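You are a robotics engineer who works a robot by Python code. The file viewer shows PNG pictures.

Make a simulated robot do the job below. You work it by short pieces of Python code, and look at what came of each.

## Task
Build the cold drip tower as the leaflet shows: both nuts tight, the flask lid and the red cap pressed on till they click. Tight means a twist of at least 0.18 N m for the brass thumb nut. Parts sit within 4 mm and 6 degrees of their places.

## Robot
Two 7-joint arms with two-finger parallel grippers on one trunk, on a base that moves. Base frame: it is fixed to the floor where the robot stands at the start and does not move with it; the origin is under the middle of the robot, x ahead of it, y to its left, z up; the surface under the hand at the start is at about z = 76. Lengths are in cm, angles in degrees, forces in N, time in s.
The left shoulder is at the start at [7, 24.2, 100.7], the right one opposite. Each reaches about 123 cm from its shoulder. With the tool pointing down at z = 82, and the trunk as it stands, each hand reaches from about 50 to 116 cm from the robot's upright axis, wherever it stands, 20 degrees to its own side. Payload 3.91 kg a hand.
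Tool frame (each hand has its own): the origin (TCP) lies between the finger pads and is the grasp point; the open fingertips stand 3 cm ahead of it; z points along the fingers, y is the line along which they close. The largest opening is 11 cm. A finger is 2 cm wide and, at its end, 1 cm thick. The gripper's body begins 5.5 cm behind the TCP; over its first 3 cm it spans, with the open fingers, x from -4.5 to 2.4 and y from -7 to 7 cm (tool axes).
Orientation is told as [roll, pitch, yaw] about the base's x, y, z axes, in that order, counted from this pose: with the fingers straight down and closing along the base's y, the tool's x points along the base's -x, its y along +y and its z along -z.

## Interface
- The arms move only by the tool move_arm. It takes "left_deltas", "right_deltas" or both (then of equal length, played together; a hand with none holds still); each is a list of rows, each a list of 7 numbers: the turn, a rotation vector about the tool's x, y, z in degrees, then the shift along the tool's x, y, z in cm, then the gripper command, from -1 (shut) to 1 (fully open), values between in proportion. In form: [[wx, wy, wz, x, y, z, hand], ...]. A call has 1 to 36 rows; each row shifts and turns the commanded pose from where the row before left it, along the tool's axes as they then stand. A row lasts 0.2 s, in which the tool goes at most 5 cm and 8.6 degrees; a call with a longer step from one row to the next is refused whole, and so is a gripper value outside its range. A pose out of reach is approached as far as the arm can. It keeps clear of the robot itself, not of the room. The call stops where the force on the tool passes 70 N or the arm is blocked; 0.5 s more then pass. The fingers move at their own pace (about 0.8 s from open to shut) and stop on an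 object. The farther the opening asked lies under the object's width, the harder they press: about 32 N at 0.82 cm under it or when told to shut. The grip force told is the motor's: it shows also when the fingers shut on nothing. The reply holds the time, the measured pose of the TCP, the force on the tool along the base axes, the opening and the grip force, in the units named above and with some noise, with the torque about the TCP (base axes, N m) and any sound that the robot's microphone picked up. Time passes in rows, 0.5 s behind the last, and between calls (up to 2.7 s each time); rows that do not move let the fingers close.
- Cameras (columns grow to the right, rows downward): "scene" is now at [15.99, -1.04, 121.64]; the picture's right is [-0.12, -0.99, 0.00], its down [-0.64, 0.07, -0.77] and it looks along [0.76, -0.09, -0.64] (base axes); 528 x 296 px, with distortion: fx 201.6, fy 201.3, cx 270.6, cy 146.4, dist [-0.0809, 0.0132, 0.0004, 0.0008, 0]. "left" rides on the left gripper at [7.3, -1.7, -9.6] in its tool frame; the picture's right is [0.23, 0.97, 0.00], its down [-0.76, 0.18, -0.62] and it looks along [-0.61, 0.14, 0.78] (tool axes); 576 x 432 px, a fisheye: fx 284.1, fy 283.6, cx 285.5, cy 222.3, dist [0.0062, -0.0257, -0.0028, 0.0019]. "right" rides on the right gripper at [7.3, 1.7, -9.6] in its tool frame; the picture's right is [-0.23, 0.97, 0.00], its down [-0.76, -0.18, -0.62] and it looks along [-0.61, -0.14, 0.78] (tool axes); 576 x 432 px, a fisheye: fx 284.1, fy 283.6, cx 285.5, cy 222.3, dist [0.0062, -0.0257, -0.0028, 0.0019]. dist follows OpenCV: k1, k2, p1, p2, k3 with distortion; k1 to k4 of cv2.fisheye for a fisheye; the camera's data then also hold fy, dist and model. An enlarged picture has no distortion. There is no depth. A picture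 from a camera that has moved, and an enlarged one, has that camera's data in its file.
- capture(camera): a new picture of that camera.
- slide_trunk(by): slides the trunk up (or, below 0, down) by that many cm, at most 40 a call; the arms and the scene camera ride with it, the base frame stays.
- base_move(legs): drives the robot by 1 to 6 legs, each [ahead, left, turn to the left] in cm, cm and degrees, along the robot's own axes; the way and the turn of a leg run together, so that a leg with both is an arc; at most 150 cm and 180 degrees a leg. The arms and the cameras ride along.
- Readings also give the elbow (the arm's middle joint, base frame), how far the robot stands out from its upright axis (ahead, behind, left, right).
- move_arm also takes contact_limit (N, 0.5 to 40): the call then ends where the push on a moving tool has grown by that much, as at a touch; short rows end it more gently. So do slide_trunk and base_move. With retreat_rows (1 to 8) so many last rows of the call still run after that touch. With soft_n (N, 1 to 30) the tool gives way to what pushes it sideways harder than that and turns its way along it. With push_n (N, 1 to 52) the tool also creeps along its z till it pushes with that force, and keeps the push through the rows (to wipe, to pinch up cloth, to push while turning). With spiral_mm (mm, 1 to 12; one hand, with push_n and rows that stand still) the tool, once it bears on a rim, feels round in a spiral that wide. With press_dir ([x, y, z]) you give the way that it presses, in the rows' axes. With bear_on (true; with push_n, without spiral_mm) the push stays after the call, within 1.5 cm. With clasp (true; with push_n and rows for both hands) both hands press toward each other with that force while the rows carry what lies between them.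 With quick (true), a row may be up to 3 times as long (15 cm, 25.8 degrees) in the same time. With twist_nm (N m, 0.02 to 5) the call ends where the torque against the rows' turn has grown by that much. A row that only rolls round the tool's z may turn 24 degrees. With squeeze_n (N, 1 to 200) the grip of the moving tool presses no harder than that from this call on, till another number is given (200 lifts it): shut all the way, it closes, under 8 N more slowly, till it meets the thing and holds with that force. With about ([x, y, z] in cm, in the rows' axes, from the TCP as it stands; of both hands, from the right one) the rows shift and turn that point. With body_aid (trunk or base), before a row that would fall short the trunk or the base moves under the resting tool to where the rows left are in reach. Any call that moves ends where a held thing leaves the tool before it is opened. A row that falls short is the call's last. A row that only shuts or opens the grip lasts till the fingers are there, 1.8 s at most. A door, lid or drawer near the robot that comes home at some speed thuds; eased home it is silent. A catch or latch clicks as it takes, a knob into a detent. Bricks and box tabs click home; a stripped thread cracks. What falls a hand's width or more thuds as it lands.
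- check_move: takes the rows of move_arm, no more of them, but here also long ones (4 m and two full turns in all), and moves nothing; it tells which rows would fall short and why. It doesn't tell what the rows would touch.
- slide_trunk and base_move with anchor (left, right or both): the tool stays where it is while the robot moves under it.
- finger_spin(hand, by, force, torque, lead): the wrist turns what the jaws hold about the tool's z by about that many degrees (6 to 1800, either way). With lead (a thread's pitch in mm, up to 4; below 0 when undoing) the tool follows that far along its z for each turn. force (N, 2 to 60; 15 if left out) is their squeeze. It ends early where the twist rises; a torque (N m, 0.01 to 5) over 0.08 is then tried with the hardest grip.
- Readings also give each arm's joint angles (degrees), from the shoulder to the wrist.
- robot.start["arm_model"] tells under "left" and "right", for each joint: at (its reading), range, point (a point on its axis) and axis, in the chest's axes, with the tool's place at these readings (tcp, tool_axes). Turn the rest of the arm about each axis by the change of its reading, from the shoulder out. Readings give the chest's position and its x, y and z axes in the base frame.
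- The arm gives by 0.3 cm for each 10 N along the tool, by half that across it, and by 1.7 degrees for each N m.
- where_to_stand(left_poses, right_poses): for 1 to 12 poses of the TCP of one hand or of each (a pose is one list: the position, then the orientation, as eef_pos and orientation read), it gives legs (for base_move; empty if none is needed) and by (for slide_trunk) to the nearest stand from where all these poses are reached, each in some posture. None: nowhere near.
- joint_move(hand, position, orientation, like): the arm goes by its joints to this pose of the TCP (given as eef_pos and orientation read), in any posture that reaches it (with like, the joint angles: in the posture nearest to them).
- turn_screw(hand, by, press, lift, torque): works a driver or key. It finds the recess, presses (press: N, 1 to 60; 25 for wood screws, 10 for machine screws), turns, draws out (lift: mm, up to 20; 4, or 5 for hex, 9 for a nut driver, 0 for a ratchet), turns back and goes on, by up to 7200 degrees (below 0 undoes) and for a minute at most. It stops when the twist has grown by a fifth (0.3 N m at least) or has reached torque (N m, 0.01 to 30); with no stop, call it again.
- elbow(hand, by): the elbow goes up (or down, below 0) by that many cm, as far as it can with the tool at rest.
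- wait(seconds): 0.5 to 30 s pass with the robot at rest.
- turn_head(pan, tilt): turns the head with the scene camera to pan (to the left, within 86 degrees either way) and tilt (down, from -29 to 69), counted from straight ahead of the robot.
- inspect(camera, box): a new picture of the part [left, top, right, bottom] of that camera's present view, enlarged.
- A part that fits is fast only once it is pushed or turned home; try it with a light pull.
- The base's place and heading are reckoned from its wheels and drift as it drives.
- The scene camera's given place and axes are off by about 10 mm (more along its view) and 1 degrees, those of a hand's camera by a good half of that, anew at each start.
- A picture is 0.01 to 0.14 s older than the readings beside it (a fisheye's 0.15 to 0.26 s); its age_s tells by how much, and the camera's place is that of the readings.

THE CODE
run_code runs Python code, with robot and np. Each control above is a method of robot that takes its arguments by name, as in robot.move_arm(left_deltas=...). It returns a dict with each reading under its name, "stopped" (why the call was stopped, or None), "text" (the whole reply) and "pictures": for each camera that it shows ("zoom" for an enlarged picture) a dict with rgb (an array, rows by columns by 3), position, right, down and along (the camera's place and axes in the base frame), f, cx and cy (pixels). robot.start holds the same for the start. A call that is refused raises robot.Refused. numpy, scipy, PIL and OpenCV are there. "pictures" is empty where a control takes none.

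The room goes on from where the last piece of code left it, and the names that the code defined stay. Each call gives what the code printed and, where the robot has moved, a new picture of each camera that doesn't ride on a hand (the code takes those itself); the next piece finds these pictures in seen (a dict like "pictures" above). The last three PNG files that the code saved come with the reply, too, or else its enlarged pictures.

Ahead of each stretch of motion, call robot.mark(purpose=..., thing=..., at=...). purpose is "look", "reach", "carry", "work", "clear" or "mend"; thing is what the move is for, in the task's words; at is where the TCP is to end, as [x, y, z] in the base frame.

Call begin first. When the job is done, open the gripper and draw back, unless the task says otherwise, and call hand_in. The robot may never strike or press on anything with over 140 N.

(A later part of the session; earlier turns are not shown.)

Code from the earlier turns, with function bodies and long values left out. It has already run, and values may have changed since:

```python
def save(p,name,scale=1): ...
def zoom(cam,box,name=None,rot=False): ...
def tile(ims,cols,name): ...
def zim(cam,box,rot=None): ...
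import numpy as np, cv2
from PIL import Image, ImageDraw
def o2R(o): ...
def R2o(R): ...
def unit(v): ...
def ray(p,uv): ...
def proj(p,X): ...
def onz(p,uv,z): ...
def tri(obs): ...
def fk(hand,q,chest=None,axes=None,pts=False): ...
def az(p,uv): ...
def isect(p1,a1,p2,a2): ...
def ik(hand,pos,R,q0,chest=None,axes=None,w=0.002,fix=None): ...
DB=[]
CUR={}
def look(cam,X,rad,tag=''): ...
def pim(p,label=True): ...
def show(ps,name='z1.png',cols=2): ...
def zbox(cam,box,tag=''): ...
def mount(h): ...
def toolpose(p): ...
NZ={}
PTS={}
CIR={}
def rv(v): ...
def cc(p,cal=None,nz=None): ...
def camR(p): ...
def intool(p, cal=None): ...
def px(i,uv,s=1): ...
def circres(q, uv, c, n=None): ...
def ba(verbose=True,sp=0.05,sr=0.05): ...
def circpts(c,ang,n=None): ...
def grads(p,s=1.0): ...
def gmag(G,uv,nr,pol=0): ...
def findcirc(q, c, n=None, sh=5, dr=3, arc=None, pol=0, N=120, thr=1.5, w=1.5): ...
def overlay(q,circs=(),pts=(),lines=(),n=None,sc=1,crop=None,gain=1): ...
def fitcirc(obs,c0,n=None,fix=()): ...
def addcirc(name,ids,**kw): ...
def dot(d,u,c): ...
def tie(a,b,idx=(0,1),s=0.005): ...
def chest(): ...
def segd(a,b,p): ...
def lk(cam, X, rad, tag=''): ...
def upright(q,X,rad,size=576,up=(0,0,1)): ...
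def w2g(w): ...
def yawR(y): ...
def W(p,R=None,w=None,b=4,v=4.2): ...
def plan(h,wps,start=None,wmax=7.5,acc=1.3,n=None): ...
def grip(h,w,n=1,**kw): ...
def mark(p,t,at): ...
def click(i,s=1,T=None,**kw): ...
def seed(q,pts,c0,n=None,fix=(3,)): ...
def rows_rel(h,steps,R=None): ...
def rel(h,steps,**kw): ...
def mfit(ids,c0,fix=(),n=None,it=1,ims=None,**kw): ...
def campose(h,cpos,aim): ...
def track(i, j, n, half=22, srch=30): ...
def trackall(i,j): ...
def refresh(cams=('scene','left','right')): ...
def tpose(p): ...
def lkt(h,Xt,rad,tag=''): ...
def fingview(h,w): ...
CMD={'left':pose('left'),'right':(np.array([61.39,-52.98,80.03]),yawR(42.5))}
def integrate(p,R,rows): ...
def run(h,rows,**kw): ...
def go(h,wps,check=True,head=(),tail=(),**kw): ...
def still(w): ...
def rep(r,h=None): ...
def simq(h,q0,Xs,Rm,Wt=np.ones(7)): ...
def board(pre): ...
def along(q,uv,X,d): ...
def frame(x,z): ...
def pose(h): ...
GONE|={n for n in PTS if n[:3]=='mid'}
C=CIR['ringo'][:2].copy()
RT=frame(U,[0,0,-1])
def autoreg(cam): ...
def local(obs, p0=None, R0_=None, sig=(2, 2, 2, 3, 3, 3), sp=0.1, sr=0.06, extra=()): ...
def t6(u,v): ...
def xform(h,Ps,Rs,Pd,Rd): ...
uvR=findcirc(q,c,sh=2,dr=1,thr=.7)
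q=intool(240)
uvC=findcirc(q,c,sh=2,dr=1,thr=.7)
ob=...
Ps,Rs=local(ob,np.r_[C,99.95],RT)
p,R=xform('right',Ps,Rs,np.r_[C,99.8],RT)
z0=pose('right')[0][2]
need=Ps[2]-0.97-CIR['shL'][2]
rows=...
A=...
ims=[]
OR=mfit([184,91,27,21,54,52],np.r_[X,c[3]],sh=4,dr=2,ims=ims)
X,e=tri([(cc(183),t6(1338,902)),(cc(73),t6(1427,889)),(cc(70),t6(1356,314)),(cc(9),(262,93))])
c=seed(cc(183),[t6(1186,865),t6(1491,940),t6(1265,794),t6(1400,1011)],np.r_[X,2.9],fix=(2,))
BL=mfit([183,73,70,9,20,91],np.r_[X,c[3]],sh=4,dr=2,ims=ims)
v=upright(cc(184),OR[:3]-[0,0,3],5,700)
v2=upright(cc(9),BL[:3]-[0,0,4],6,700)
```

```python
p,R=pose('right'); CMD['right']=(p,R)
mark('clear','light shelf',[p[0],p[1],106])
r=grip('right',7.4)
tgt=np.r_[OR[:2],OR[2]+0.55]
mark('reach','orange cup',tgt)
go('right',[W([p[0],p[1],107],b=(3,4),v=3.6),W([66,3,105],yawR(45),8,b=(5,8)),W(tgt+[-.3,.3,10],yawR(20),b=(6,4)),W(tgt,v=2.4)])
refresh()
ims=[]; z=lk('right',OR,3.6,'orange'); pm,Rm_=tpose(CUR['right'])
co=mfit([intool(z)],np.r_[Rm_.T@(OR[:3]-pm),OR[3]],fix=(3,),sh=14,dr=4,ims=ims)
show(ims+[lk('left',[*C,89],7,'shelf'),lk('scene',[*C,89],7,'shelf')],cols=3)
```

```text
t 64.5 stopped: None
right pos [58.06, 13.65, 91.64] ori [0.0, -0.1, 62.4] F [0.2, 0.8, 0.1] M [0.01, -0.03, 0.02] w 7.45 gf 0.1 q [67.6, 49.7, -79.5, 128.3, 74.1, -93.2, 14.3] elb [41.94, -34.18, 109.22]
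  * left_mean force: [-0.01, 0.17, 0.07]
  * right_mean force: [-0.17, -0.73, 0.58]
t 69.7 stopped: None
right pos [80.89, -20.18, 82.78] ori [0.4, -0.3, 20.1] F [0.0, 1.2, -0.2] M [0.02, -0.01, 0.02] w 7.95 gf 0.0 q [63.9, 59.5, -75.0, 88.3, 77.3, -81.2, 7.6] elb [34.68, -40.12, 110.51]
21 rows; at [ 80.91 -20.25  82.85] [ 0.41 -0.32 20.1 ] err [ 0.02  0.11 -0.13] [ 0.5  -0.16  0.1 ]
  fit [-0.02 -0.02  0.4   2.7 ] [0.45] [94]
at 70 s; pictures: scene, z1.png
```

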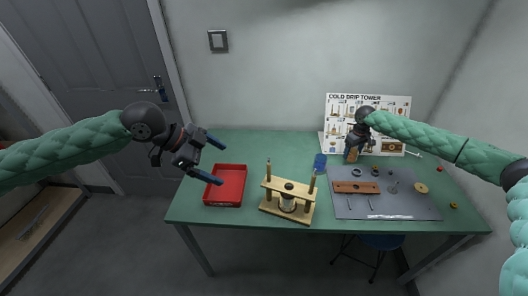

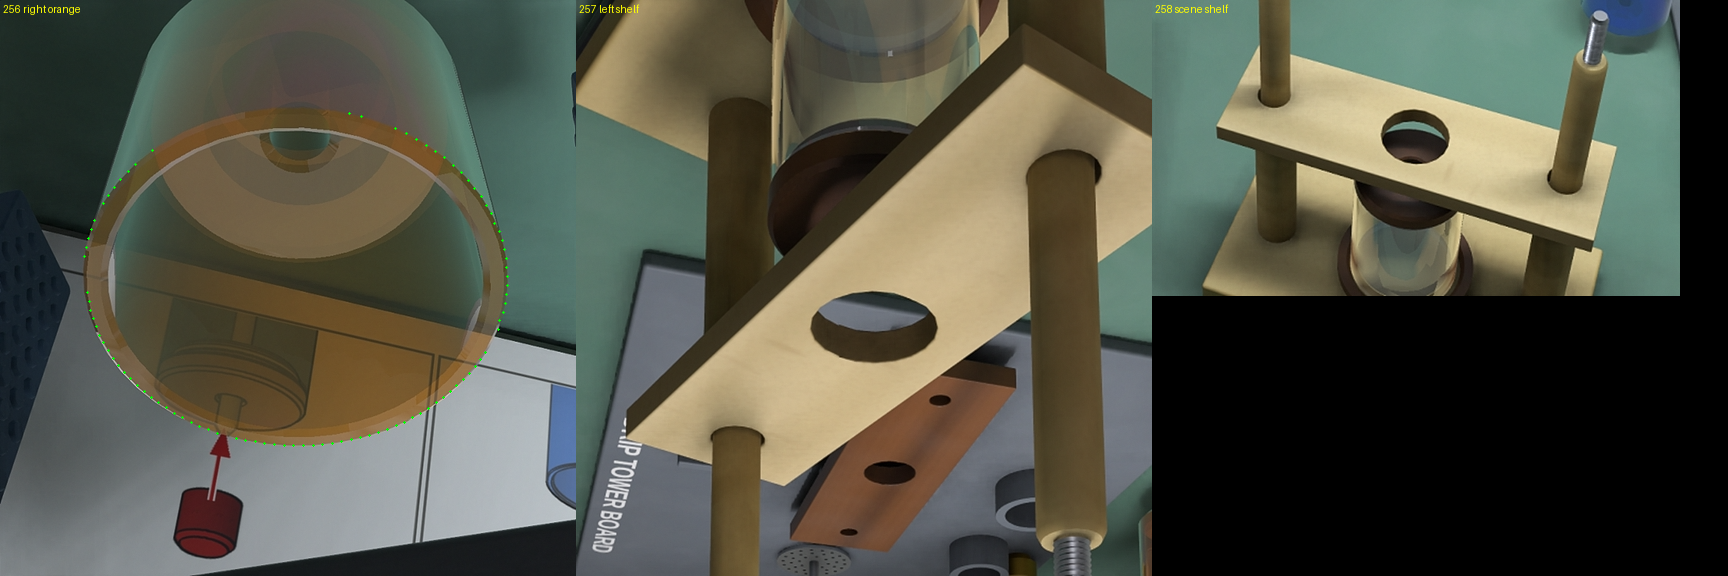

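```python
ims=[]; H1=mfit([257,258],[*C,89.5,1.7],sh=6,dr=1,ims=ims)
Rgr=pose('right')[1]
r=grip('right',0,squeeze_n=18)
def withyaw(R,y): o=R2o(R); return o2R([o[0],o[1],y])
p=CMD['right'][0]; T=np.r_[H1[:2],H1[2]+6.6+0.9]
mark('carry','orange cup',T-[0,0,2.5])
go('right',[W(p+[-1,1,14],b=(11,10)),W(T+[1,-1.5,5],yawR(27.5),b=(6,3)),W(T,v=2)],tail=[still(0)])
refresh()
A=[lk('right',H1+[0,0,1,0],3.6,'hole'),lk('left',H1+[0,0,2,0],4,'hole'),lk('scene',H1+[0,0,2,0],4,'hole')]
show([overlay(cc(a),gain=1.4) for a in A],cols=3)
```

```text
fit [58.8  15.26 89.4   1.7 ] [0.45, 1.58] [120, 120]
t 71.5 stopped: None
right pos [80.97, -20.14, 82.88] ori [0.3, -0.1, 20.1] F [-0.5, -1.1, 2.5] M [-0.13, 0.03, -0.02] w 5.28 gf 15.9 q [64.1, 59.4, -75.0, 88.1, 77.3, -81.7, 7.6] elb [34.55, -40.01, 110.19]
  * left_mean force: [0.01, -0.09, -0.02]
  * right_mean force: [-0.08, -0.2, 0.5]
t 76.5 stopped: None
right pos [58.74, 15.35, 96.94] ori [0.6, 0.0, 27.4] F [-0.1, 0.5, -0.5] M [0.0, 0.0, -0.01] w 5.29 gf 15.4 q [70.0, 47.4, -75.5, 128.1, 78.8, -97.2, 50.7] elb [43.99, -32.39, 110.38]
19 rows; at [58.69 15.38 96.89] [ 0.6  -0.05 27.42] err [-0.11  0.12 -0.01] [ 0.55  0.23 -0.08]
at 76 s; pictures: scene, z1.png
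```

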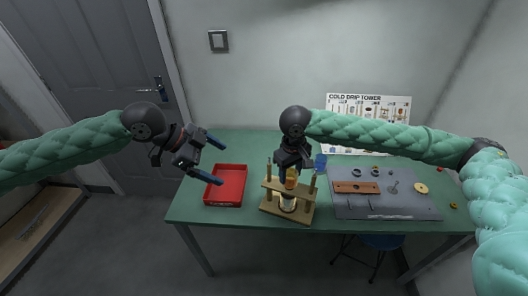

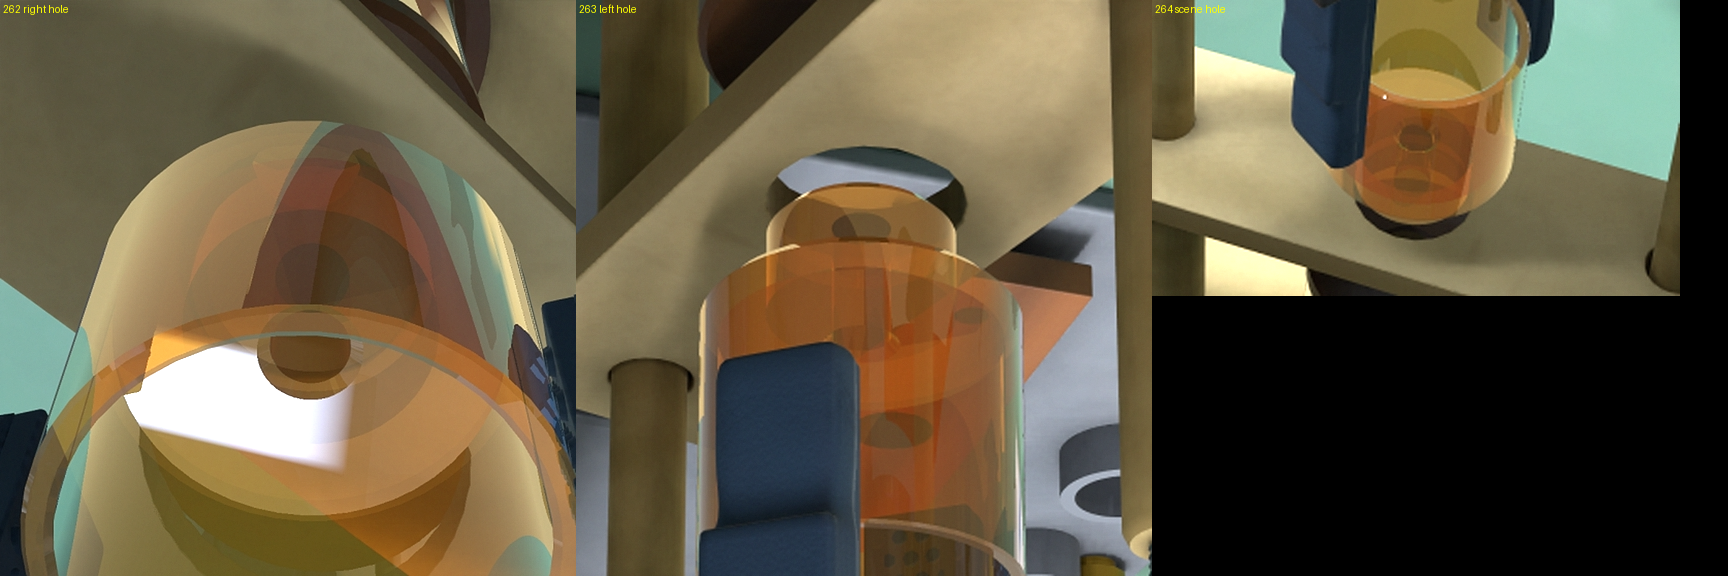

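```python
IMS=[]
def oc(i,c,p,R,**kw):
    i=i if isinstance(i,int) else i['id']; c0=np.array(kw.pop('c0',c),float)
    uv=findcirc(cc(i),np.r_[p+R@c0[:3],c0[3]],R[:,2],**kw); IMS.append((i,uv)); return [(i,'oc',c,uv)] if len(uv)>6 else []
def mc_(i,c,**kw):
    i=i if isinstance(i,int) else i['id']
    uv=findcirc(cc(i),c,**kw); IMS.append((i,uv)); return [(i,'mc',c,uv)] if len(uv)>6 else []
def showed(name='z1.png',gain=1.3):
    ids=sorted({i for i,_ in IMS}); show([overlay(cc(i),pts=[uv for j,uv in IMS if j==i],gain=gain) for i in ids],name,3); IMS.clear()
pm,Rm_=tpose(CUR['right']); p0=pm+Rm_@co[:3]; R0o=Rm_@Rgr.T@rv([0,0,-7.4]); 
ob=mc_(263,H1,arc=(0,85),sh=6,dr=0)+mc_(264,H1,arc=(0,70),sh=5,dr=0,pol=1)
ob+=oc(263,lambda e:[0,0,e[1],e[2]],p0,R0o,c0=[0,0,-6.2,1.6],arc=(0,75),sh=7,dr=2)
for i,a in [(262,(0,70)),(263,(0,70)),(264,(15,55))]: ob+=oc(i,lambda e:[0,0,e[0],2.7],p0,R0o,c0=[0,0,-4.6,2.7],arc=a,sh=7,dr=1)
for i,a in [(262,(0,90)),(263,(-35,30)),(264,(40,55))]: ob+=oc(i,[0,0,0,2.7],p0,R0o,arc=a,sh=4,dr=0)
Ps,Rs=local(ob,p0,R0o,sig=(1,1,1,.5,.5,.01),extra=[(-4.6,.1),(-6.2,.1),(1.6,.05)]); print('spigot',Ps+Rs@[0,0,-6.2]-H1[:3],'axis',Rs[:,2]*57.3); showed()
```

```text
res [(263, 'mc', 5.8), (264, 'mc', 3.9), (263, 'oc', 2.8), (262, 'oc', 2.7), (263, 'oc', 2.2), (264, 'oc', 3.2), (262, 'oc', 3.7), (264, 'oc', 3.2)]
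  ('left', 23) [ 0.04 -0.18  0.06 -0.01  0.01  0.  ]
  ('right', 23) [-0.16 -0.09  0.12 -0.47 -0.01 -0.  ]
  ('scene', 23) [-0.03 -0.14 -0.17 -0.12 -0.   -0.01]
  extra [-4.59 -6.18  1.61] [0.01 0.02 0.02]
  obj [58.74 15.28 96.32] rot [ 0.16  0.17 -0.  ] sd [0.01 0.02 0.02 0.1  0.12 0.01]
spigot [-0.11  0.05  0.72] axis [ 0.45 -0.22 57.3 ]
at 76 s; pictures: z1.png
```

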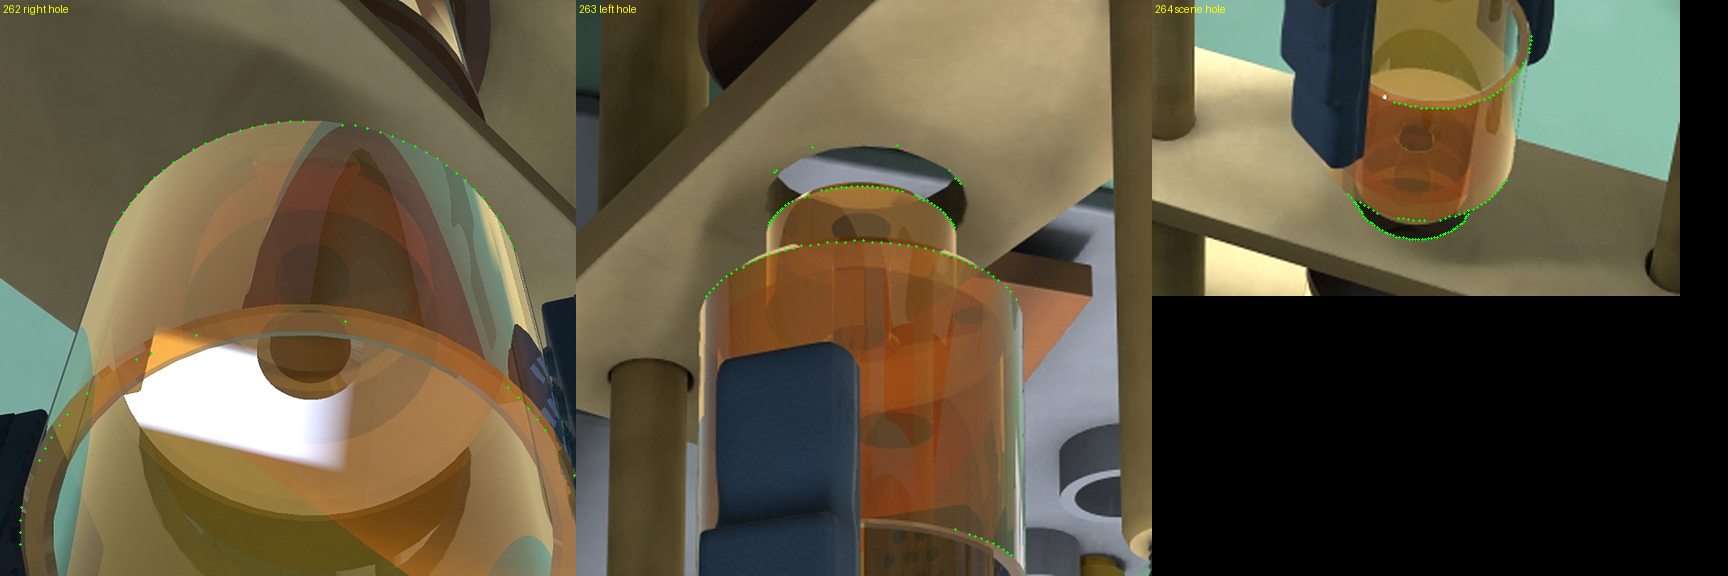

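```python
for k in ('left','scene','right'): NZ.pop((k,23),None)
z0=pose('right')[0][2]
r=rel('right',[([.1,-.05,-.35],2),([0,0,-1.6],5),([0,0,-.9],6)],contact_limit=6)
print('down',z0-pose('right')[0][2])
refresh()
A=[lk('right',H1+[0,0,1,0],3.6,'hole'),lk('left',H1+[0,0,1,0],4,'hole'),lk('scene',H1+[0,0,1,0],4,'hole')]
show([overlay(cc(a),gain=1.4) for a in A],cols=3)
```

```text
t 79.3 stopped: stopped in row 12 (right hand): the force on the tool changed by as much as was asked; the commanded pose now lies on the row's line, as far along as the tool got
right pos [58.85, 15.13, 94.86] ori [0.3, -0.1, 27.4] F [1.4, 1.1, 1.4] M [-0.02, -0.03, 0.04] w 5.29 gf 15.5 q [68.5, 47.5, -76.4, 127.6, 76.8, -96.3, 50.0] elb [43.8, -32.46, 109.33]
at [58.85 15.15 94.87] [ 0.31 -0.1  27.39]
down 2.02158830566313
at 79 s; pictures: scene, z1.png
```

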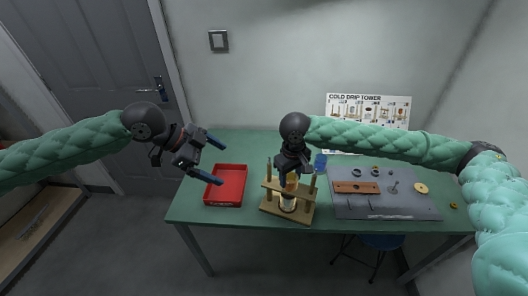

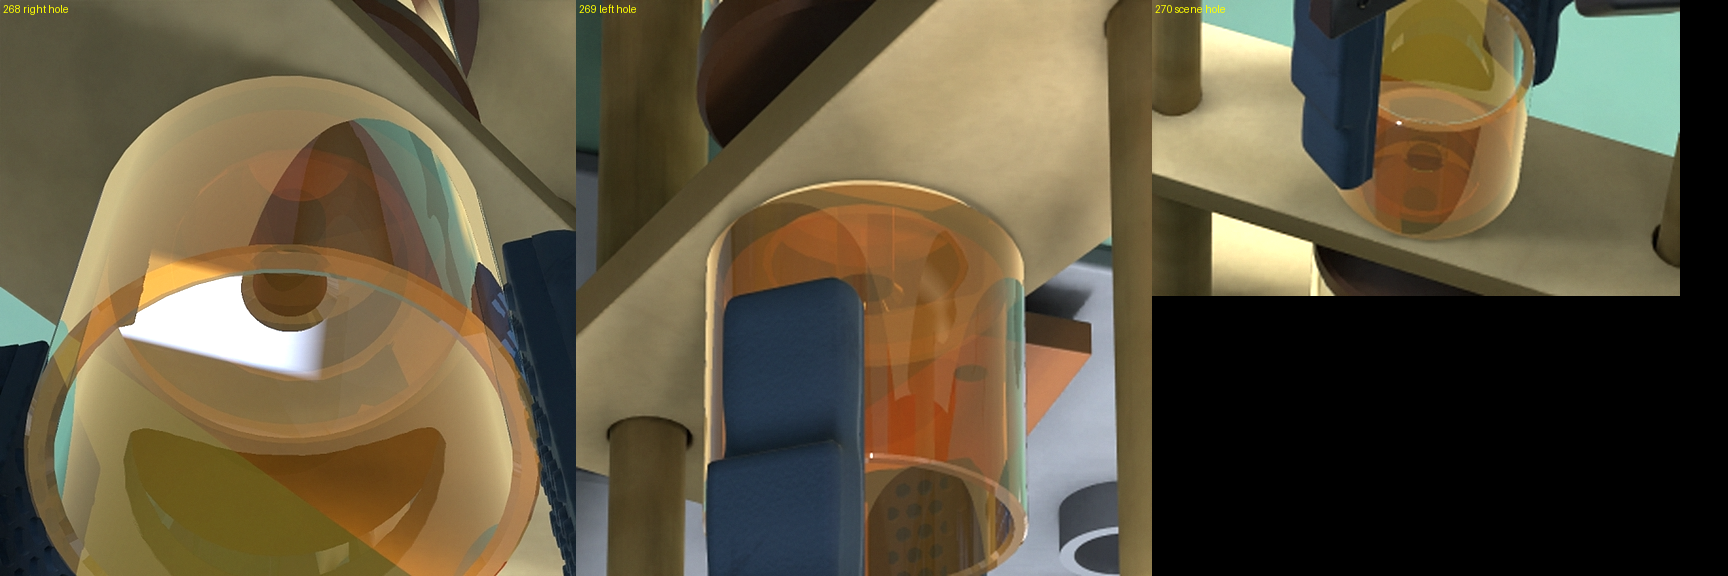

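```python
p,R=pose('right')
mark('clear','orange cup',[p[0],p[1],106])
r=grip('right',7.0)
f=PTS['filt']; print(f); tgt=f+[0,0,1.55]
mark('reach','filter',tgt)
go('right',[W([p[0],p[1],107],b=(3,4),v=3.6),W([59.5,-2,105],yawR(25),5,b=(5,8)),W(tgt+[0,.3,9],yawR(20),4,b=(6,4)),W(tgt,v=2.4)])
refresh()
A=[lk('right',f,1.8,'knob'),lk('right',f-[0,0,5.7],3,'disc'),lk('left',f-[0,0,3],5,'filt'),lk('left',[*C,92],4,'cup'),lk('scene',[*C,92],4,'cup'),lk('scene',f-[0,0,3],4,'filt')]
show(A,cols=3)
```

```text
t 79.8 stopped: None
right pos [58.75, 15.15, 94.77] ori [0.3, -0.1, 27.4] F [0.3, -0.6, 0.3] M [-0.03, -0.01, -0.02] w 6.98 gf 0.1 q [68.5, 47.4, -76.5, 127.6, 76.7, -96.3, 50.1] elb [43.64, -32.54, 109.54]
  * left_mean force: [0.1, -0.39, 0.05]
  * right_mean force: [0.35, -0.26, 0.29]
[ 60.68 -30.5   82.78]
t 85.2 stopped: None
right pos [60.78, -30.46, 84.25] ori [0.0, -0.2, 20.4] F [-0.5, 0.8, 0.1] M [0.02, 0.0, 0.03] w 3.99 gf 0.2 q [57.5, 83.2, -76.1, 109.2, 79.7, -73.4, 6.5] elb [15.57, -48.6, 118.69]
21 rows; at [ 60.8  -30.44  84.29] [-0.06 -0.2  20.43] err [ 0.12  0.06 -0.04] [ 0.01 -0.21  0.43]
at 85 s; pictures: scene, z1.png
```

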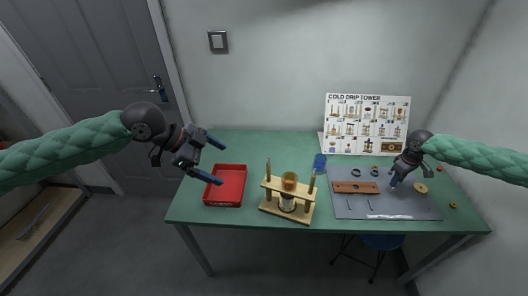

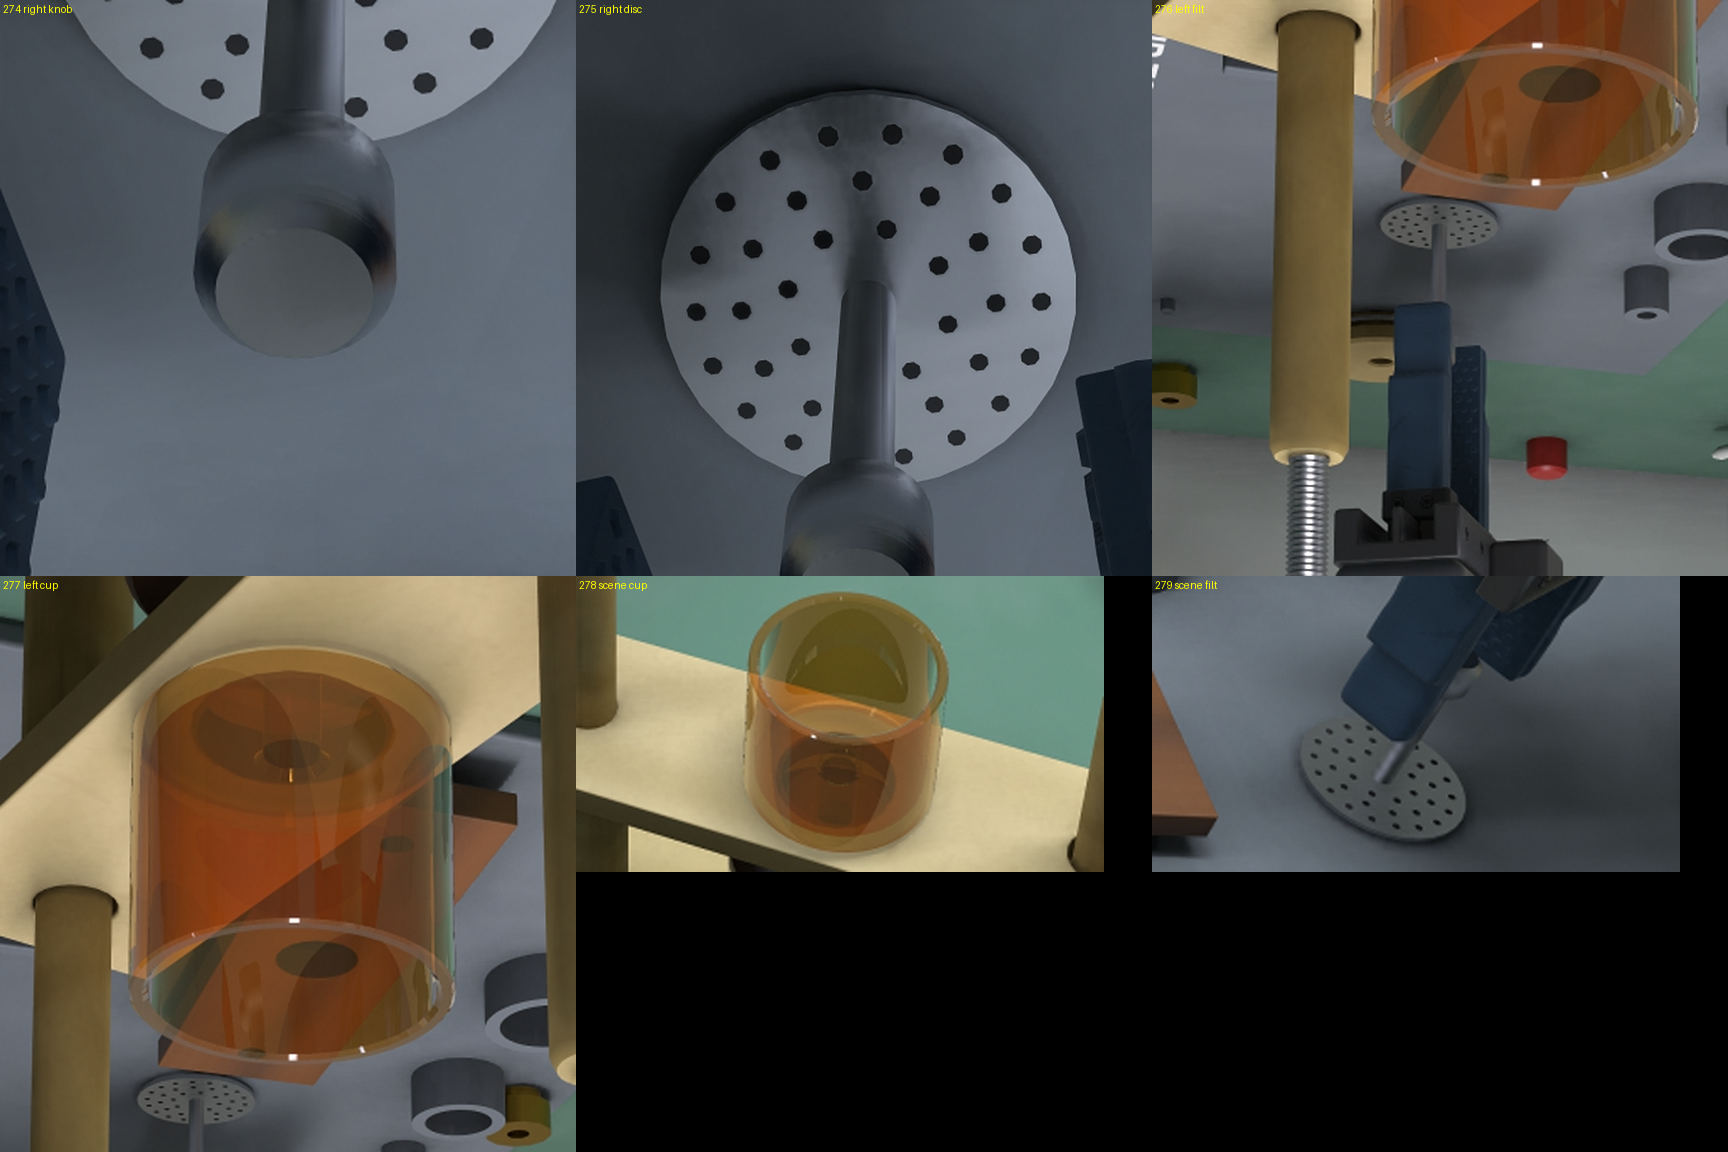

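```python
ims=[]
c=fitcirc([(cc(277),np.array([t6(128,992),t6(456,992),t6(292,917),t6(292,1065)])),(cc(278),np.array([t6(747,665),t6(949,673),t6(843,592),t6(850,745)]))],[*C,94,2.7]); print(c); CUP=c[0]
d=seed(cc(275),[t6(661,290),t6(1077,290),t6(870,94),t6(960,470)],[60.7,-30.5,77.1,2.3],fix=(2,))
d=mfit([275,276,279],d,sh=5,dr=2,arc=(180,110),ims=ims)
pm,Rm_=tpose(CUR['right']); dt=Rm_.T@(d[:3]-pm); print('disc in tool',dt,'knob',onz(intool(274),(295,292),1.5))
Rgr=pose('right')[1]
r=run('right',[[0,0,0,float(dt[0]),float(dt[1]),0,w2g(3)],still(0)],squeeze_n=16)
GONE.add('filt')
p=CMD['right'][0]; T=np.r_[CUP[:2],CUP[2]+dt[2]+0.2+1.0]
mark('carry','filter',T-[0,0,5.2])
go('right',[W(p+[1,2,18],b=(12,12)),W(T+[3.5,-12,4.5],yawR(27.5),b=(6,5)),W(T+[0,0,3.5],b=(5,2.5)),W(T,v=2)],tail=[still(0)])
refresh()
A=[lk('right',CUP+[0,0,.5,0],3.6,'cup'),lk('left',CUP+[0,0,2,0],4,'cup'),lk('scene',CUP+[0,0,1,0],4,'cup')]
show([overlay(cc(a),gain=1.4) for a in A]+ims,cols=3)
```

```text
(array([58.73, 15.19, 94.21,  2.72]), [0.27, 1.84])
  fit [ 60.6  -30.5   77.24   2.26] [0.35, 1.94, 2.88] [66, 68, 64]
disc in tool [0.26 0.01 7.09] knob [ 0.19 -0.    1.5 ]
t 87.4 stopped: None
right pos [60.67, -30.49, 84.36] ori [0.0, -0.2, 20.4] F [0.9, 0.1, 0.2] M [0.01, 0.0, 0.0] w 1.19 gf 12.6 q [57.2, 83.4, -76.0, 109.3, 79.8, -73.3, 6.4] elb [15.51, -48.69, 118.45]
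t 92.3 stopped: None
right pos [58.84, 15.18, 102.53] ori [0.2, -0.2, 27.7] F [-0.3, 0.3, -1.2] M [0.0, -0.03, 0.01] w 1.18 gf 15.8 q [73.0, 47.0, -72.1, 128.9, 83.7, -101.0, 51.7] elb [44.9, -32.49, 112.41]
20 rows; at [ 58.83  15.15 102.49] [ 0.08 -0.15 27.65] err [ 0.1  -0.03 -0.02] [ 0.15 -0.1   0.15]
at 92 s; pictures: scene, z1.png
```

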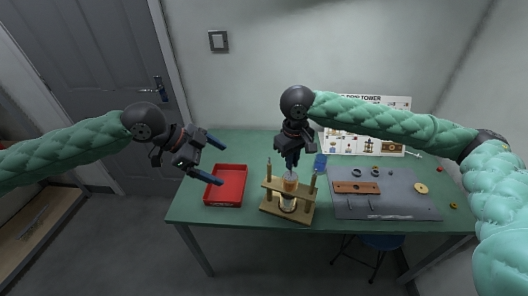

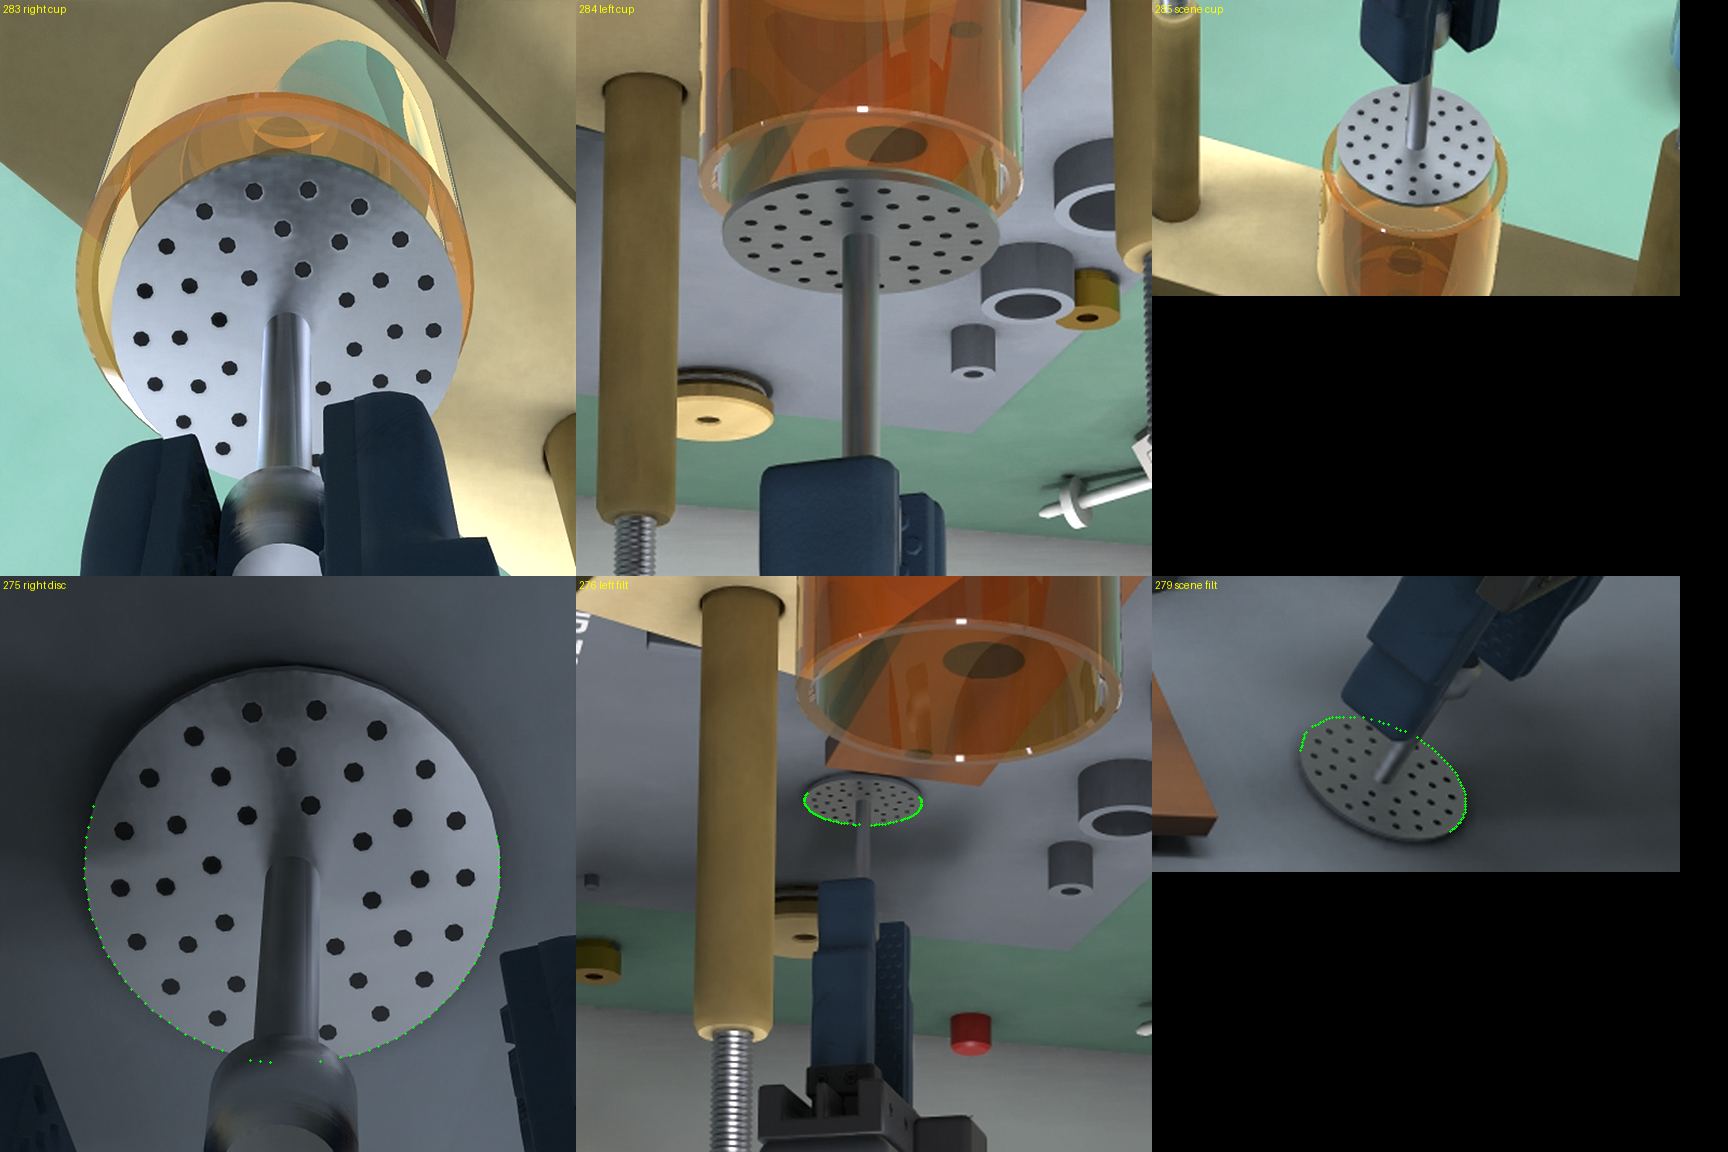

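```python
ims=[]
def cpts(i,pts): return (cc(i),np.array([t6(*p) for p in pts]))
cu=fitcirc([cpts(283,[(76,280),(474,280),(275,92)]),cpts(284,[(698,180),(1024,180),(861,106)]),cpts(285,[(1322,168),(1508,175),(1417,239)])],CUP); print(cu)
di=fitcirc([cpts(283,[(112,320),(463,320),(287,156)]),cpts(284,[(722,236),(1000,236),(861,180)]),cpts(285,[(1337,141),(1495,147),(1418,202)])],CUP+[0,0,1.2,-.45]); print(di)
```

```text
(array([58.78, 15.02, 94.15,  2.61]), [2.0, 0.78, 1.24])
(array([58.82, 15.15, 95.28,  2.25]), [1.07, 8.17, 0.95])
at 92 s; pictures: none, as the robot has not moved
```

```python
def P6(pts): return np.array([t6(*p) for p in pts])
CUP[3]=2.7
ob=[(283,'mc',CUP,P6([(76,280),(474,280),(275,92)])),(284,'mc',CUP,P6([(698,180),(1024,180),(861,106)])),(285,'mc',CUP,P6([(1322,168),(1508,175),(1417,239)]))]
D_=lambda e:[0,0,0,e[0]]
ob+=[(283,'oc',D_,P6([(112,320),(463,320),(287,156),(160,438)])),(284,'oc',D_,P6([(722,236),(1000,236),(861,180),(835,294)])),(285,'oc',D_,P6([(1337,141),(1495,147),(1418,202),(1440,86)]))]
Ps,Rs=local(ob,CUP[:3]+[0,0,1.2],sig=(1,1,1,.5,.5,.01),extra=[(2.27,.05)]); print(Ps-CUP[:3])
```

```text
res [(285, 'mc', 3.1), (283, 'oc', 2.3), (285, 'oc', 2.8)]
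  ('left', 26) [ 0.09 -0.07  0.04  0.01  0.02  0.01]
  ('right', 26) [ 0.24 -0.06 -0.1   0.01  0.02  0.01]
  ('scene', 26) [-0.05  0.09  0.01 -0.04 -0.02  0.  ]
  extra [2.29] [0.01]
  obj [58.71 15.34 95.33] rot [-0.12 -0.33 -0.  ] sd [0.01 0.01 0.02 0.28 0.44 0.01]
[-0.03  0.16  1.12]
at 92 s; pictures: none, as the robot has not moved
```

```python
for k in ('left','scene','right'): NZ.pop((k,26),None)
z0=pose('right')[0][2]
r=rel('right',[([.02,-.13,-.5],2),([0,0,-.9],3),([0,0,-3.3],7),([0,0,-1.0],7)],contact_limit=4)
print('down',z0-pose('right')[0][2])
refresh()
A=[lk('right',CUP-[0,0,2,0],3.6,'cup'),lk('left',CUP-[0,0,2,0],4,'cup'),lk('scene',CUP-[0,0,2,0],4,'cup')]
show([overlay(cc(a),gain=1.4) for a in A],cols=3)
```

```text
t 96.0 stopped: stopped in row 16 (right hand): the force on the tool changed by as much as was asked; the commanded pose now lies on the row's line, as far along as the tool got
right pos [58.7, 15.09, 97.5] ori [0.2, -0.2, 27.7] F [1.0, 1.0, 0.7] M [0.01, -0.03, -0.01] w 1.18 gf 15.2 q [69.4, 47.4, -74.2, 128.4, 78.7, -98.4, 50.4] elb [44.04, -32.89, 109.96]
at [58.73 15.14 97.51] [ 0.17 -0.15 27.68]
down 4.972387709364739
at 96 s; pictures: scene, z1.png
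```

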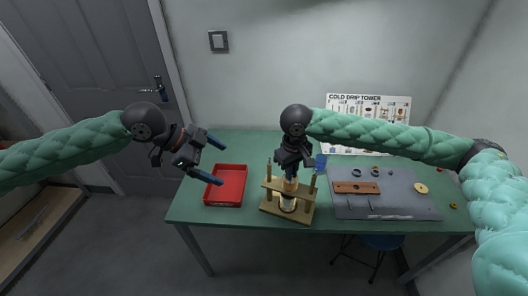

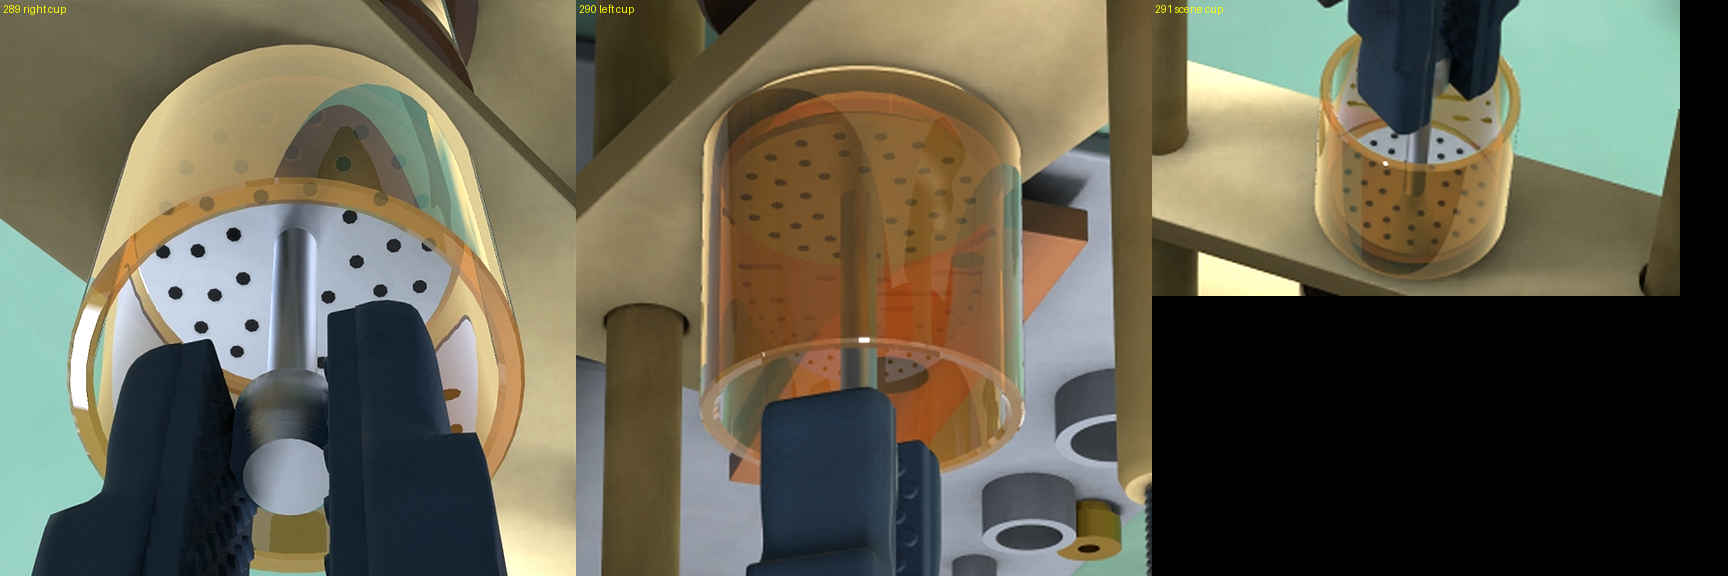

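```python
p,R=pose('right')
mark('clear','filter',[p[0],p[1],106])
r=grip('right',2.3)
tc,ta,tn=board('top'); Rg=frame(-ta,[0,0,-1]); pg=tc-0.8*ta+[0,0,2.2]
mark('reach','dark top shelf',pg)
go('right',[W([p[0],p[1],107],b=(3,4),v=3.6),W([61,-1,105],yawR(50),6,b=(5,7)),W(pg+[0,0,8],Rg,7.6,b=(5,3)),W(pg,v=2.2)])
refresh()
A=[lk('right',PTS['topC'],2.5,'topC'),lk('right',PTS['topR'],1.5,'topR'),lk('left',CUP-[0,0,1,0],4,'cup'),lk('scene',CUP-[0,0,1,0],4,'cup')]
show(A)
```

```text
t 96.6 stopped: None
right pos [58.72, 15.14, 97.46] ori [0.2, -0.1, 27.7] F [0.2, 0.0, -0.3] M [-0.01, 0.02, 0.0] w 2.27 gf 0.0 q [69.4, 47.3, -74.3, 128.3, 78.7, -98.4, 50.5] elb [43.88, -32.75, 110.06]
  * left_mean force: [0.19, 0.0, -0.22]
  * right_mean force: [0.31, -0.1, 0.16]
top c [ 63.25 -14.62  78.8 ] axis [17.27 98.5  -0.04] n [  0.24  -0.   100.  ] w 5.774709182876198 5.784272026058975 l 18.94549627220759
t 101.2 stopped: None
right pos [63.07, -15.56, 81.05] ori [0.0, 0.4, 80.0] F [0.4, -0.2, 0.8] M [0.01, 0.0, 0.0] w 7.55 gf 0.1 q [59.4, 72.0, -79.7, 113.9, 73.0, -76.6, -36.9] elb [24.57, -45.43, 113.38]
18 rows; at [ 63.14 -15.43  81.05] [ 0.01  0.38 80.  ] err [ 0.03 -0.02  0.04] [-0.38  0.08 -0.06]
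at 101 s; pictures: scene, z1.png
```

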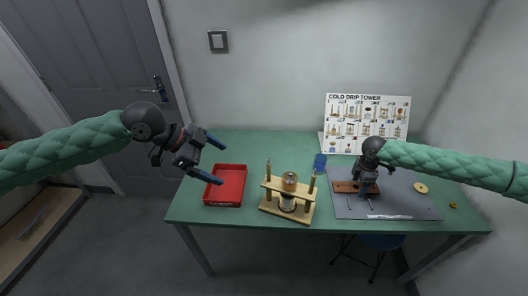

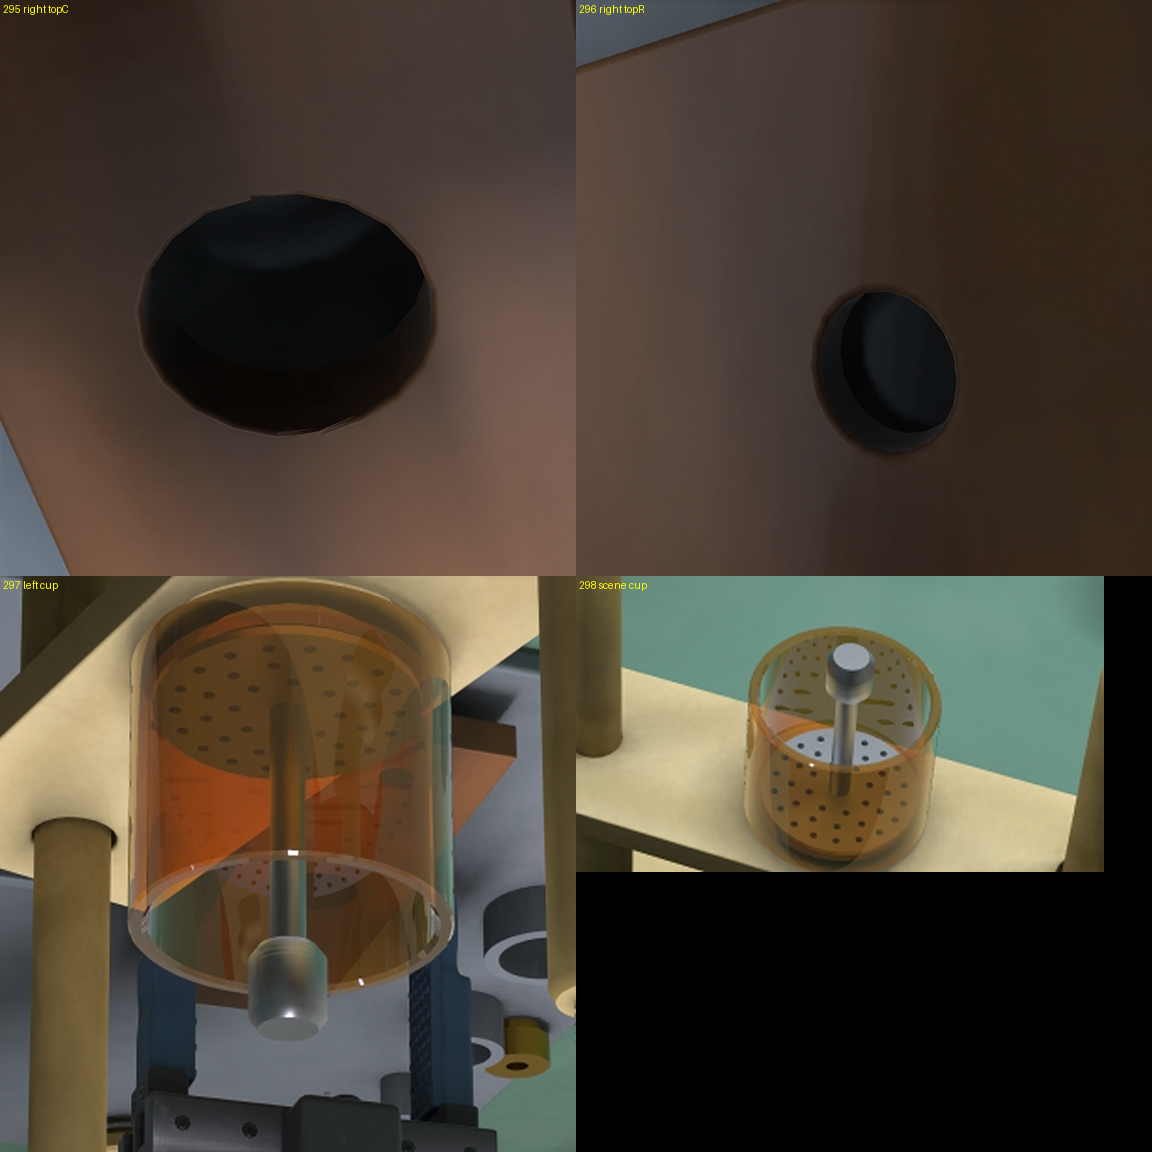

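```python
k,e=tri([(cc(297),t6(288,1029)),(cc(298),t6(852,657))]); print('knob',k,e)
cu=fitcirc([cpts(297,[(128,922),(454,922),(290,850),(350,988)]),cpts(298,[(747,696),(942,705),(840,626),(848,773)])],CUP); print('rim',cu)
ims=[]
b=mfit([297,298],cu[0]-[0,0,4.6,0],fix=(0,1,3),arc=(0,60),sh=3,dr=0,ims=ims)
d=mfit([297,298],np.r_[k[:2],k[2]-5.55,2.28],fix=(3,),sh=4,dr=1,ims=ims)
fl=fitcirc([cpts(297,[(290,604),(220,614)])],np.r_[cu[0][:2],90,2.42],fix=(0,1,3)); print('floor',fl)
q=intool(295); hc=seed(q,[(140,315),(436,310),(285,194),(290,434)],[-.8,0,2.2,1.3],fix=(2,)); print(hc)
q=intool(296); hr=seed(q,[(241,360),(381,380),(300,290),(318,453)],[6.7,0,2.2,.5],fix=(2,)); print(hr)
v=upright(cc(297),[*k[:2],91],3.2,800); v2=upright(cc(277),[*k[:2],91],3.2,800)
show([overlay(v,gain=1.5),overlay(v2,gain=1.5)])
```

```text
knob [58.74 15.06 95.97] [0.056, 0.056]
rim (array([58.74, 15.17, 94.18,  2.71]), [0.23, 3.12])
  fit [58.74 15.17 89.6   2.71] [0.34, 3.74] [37, 16]
  fit [58.69 15.09 90.47  2.28] [1.58, 0.45] [35, 88]
floor (array([58.74, 15.17, 89.81,  2.42]), [0.03])
[-0.96 -0.01  2.2   1.31]
[ 6.53 -0.01  2.2   0.48]
at 101 s; pictures: z1.png
```

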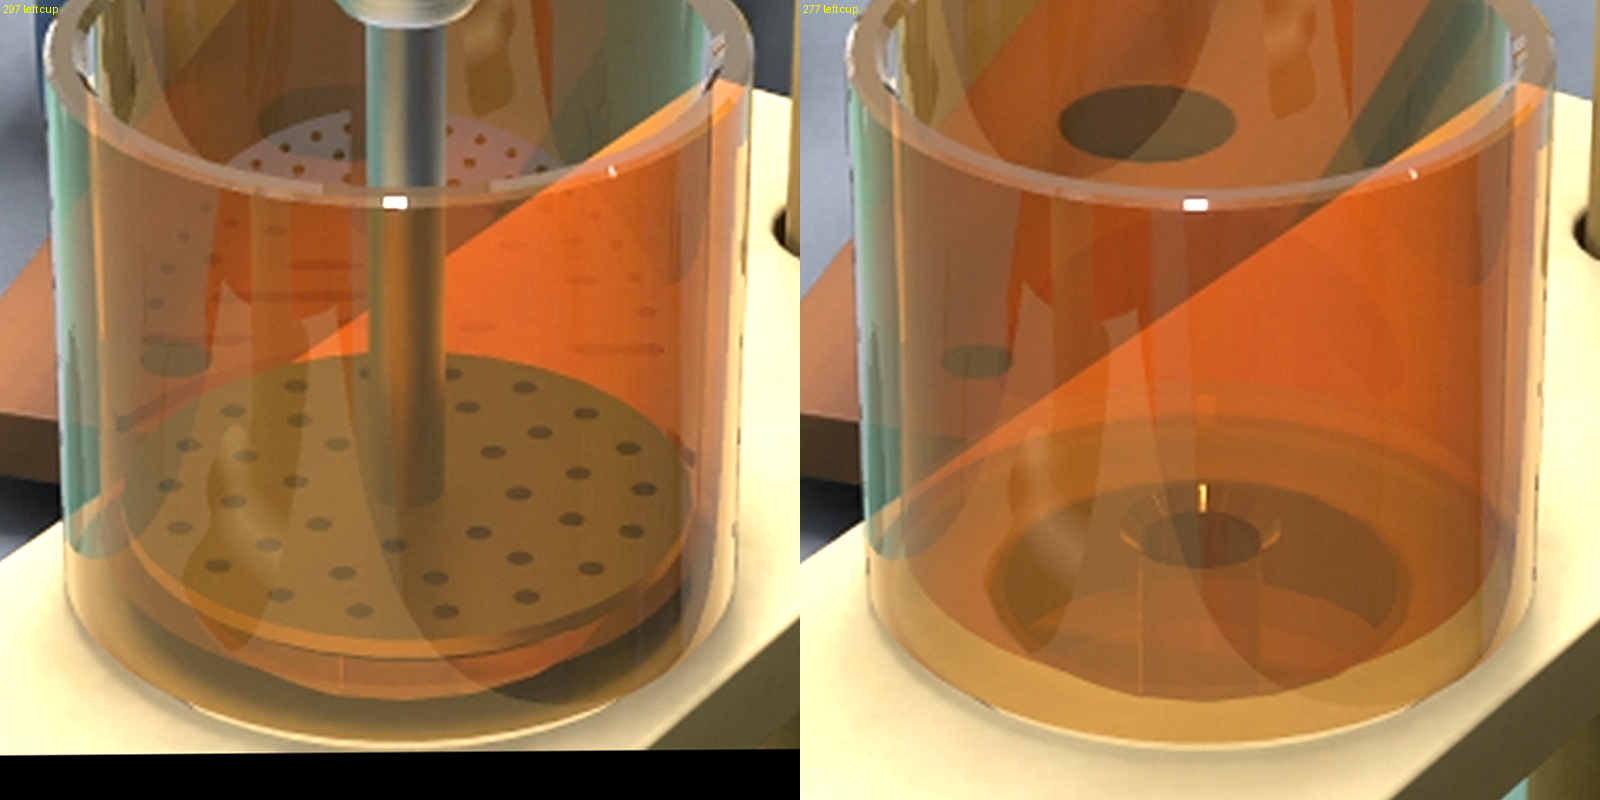

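```python
import os,glob
fs=sorted(glob.glob('*zoom*.png')); print(len(fs),fs[:14])
ln=unit(np.cross(PTS['leafBL']-PTS['leafBR'],PTS['leafTL']-PTS['leafBL'])); e1=unit(PTS['leafBR']-PTS['leafBL']); e2=unit(PTS['leafTL']-PTS['leafBL'])
def leafrect(i,s0,t0,w,size=700):
    g=np.stack(np.meshgrid(np.linspace(s0-w/2,s0+w/2,size),np.linspace(t0+w/2,t0-w/2,size)),-1).reshape(-1,2)
    m=proj(cc(i),PTS['leafBL']+g[:,:1]*e1+g[:,1:]*e2).reshape(size,size,2).astype(np.float32)
    return Image.fromarray(cv2.remap(DB[i]['rgb'],m[...,0],m[...,1],cv2.INTER_CUBIC))
X=PTS['leafBL']+22.8*e1+5*e2
z=lk('right',X,3,'leaf'); 
show([leafrect(i,22.8,5,9) for i in [53,146]+([z['id']] if z else [])],cols=3)
```

```text
0 []
at 101 s; pictures: z1.png
```

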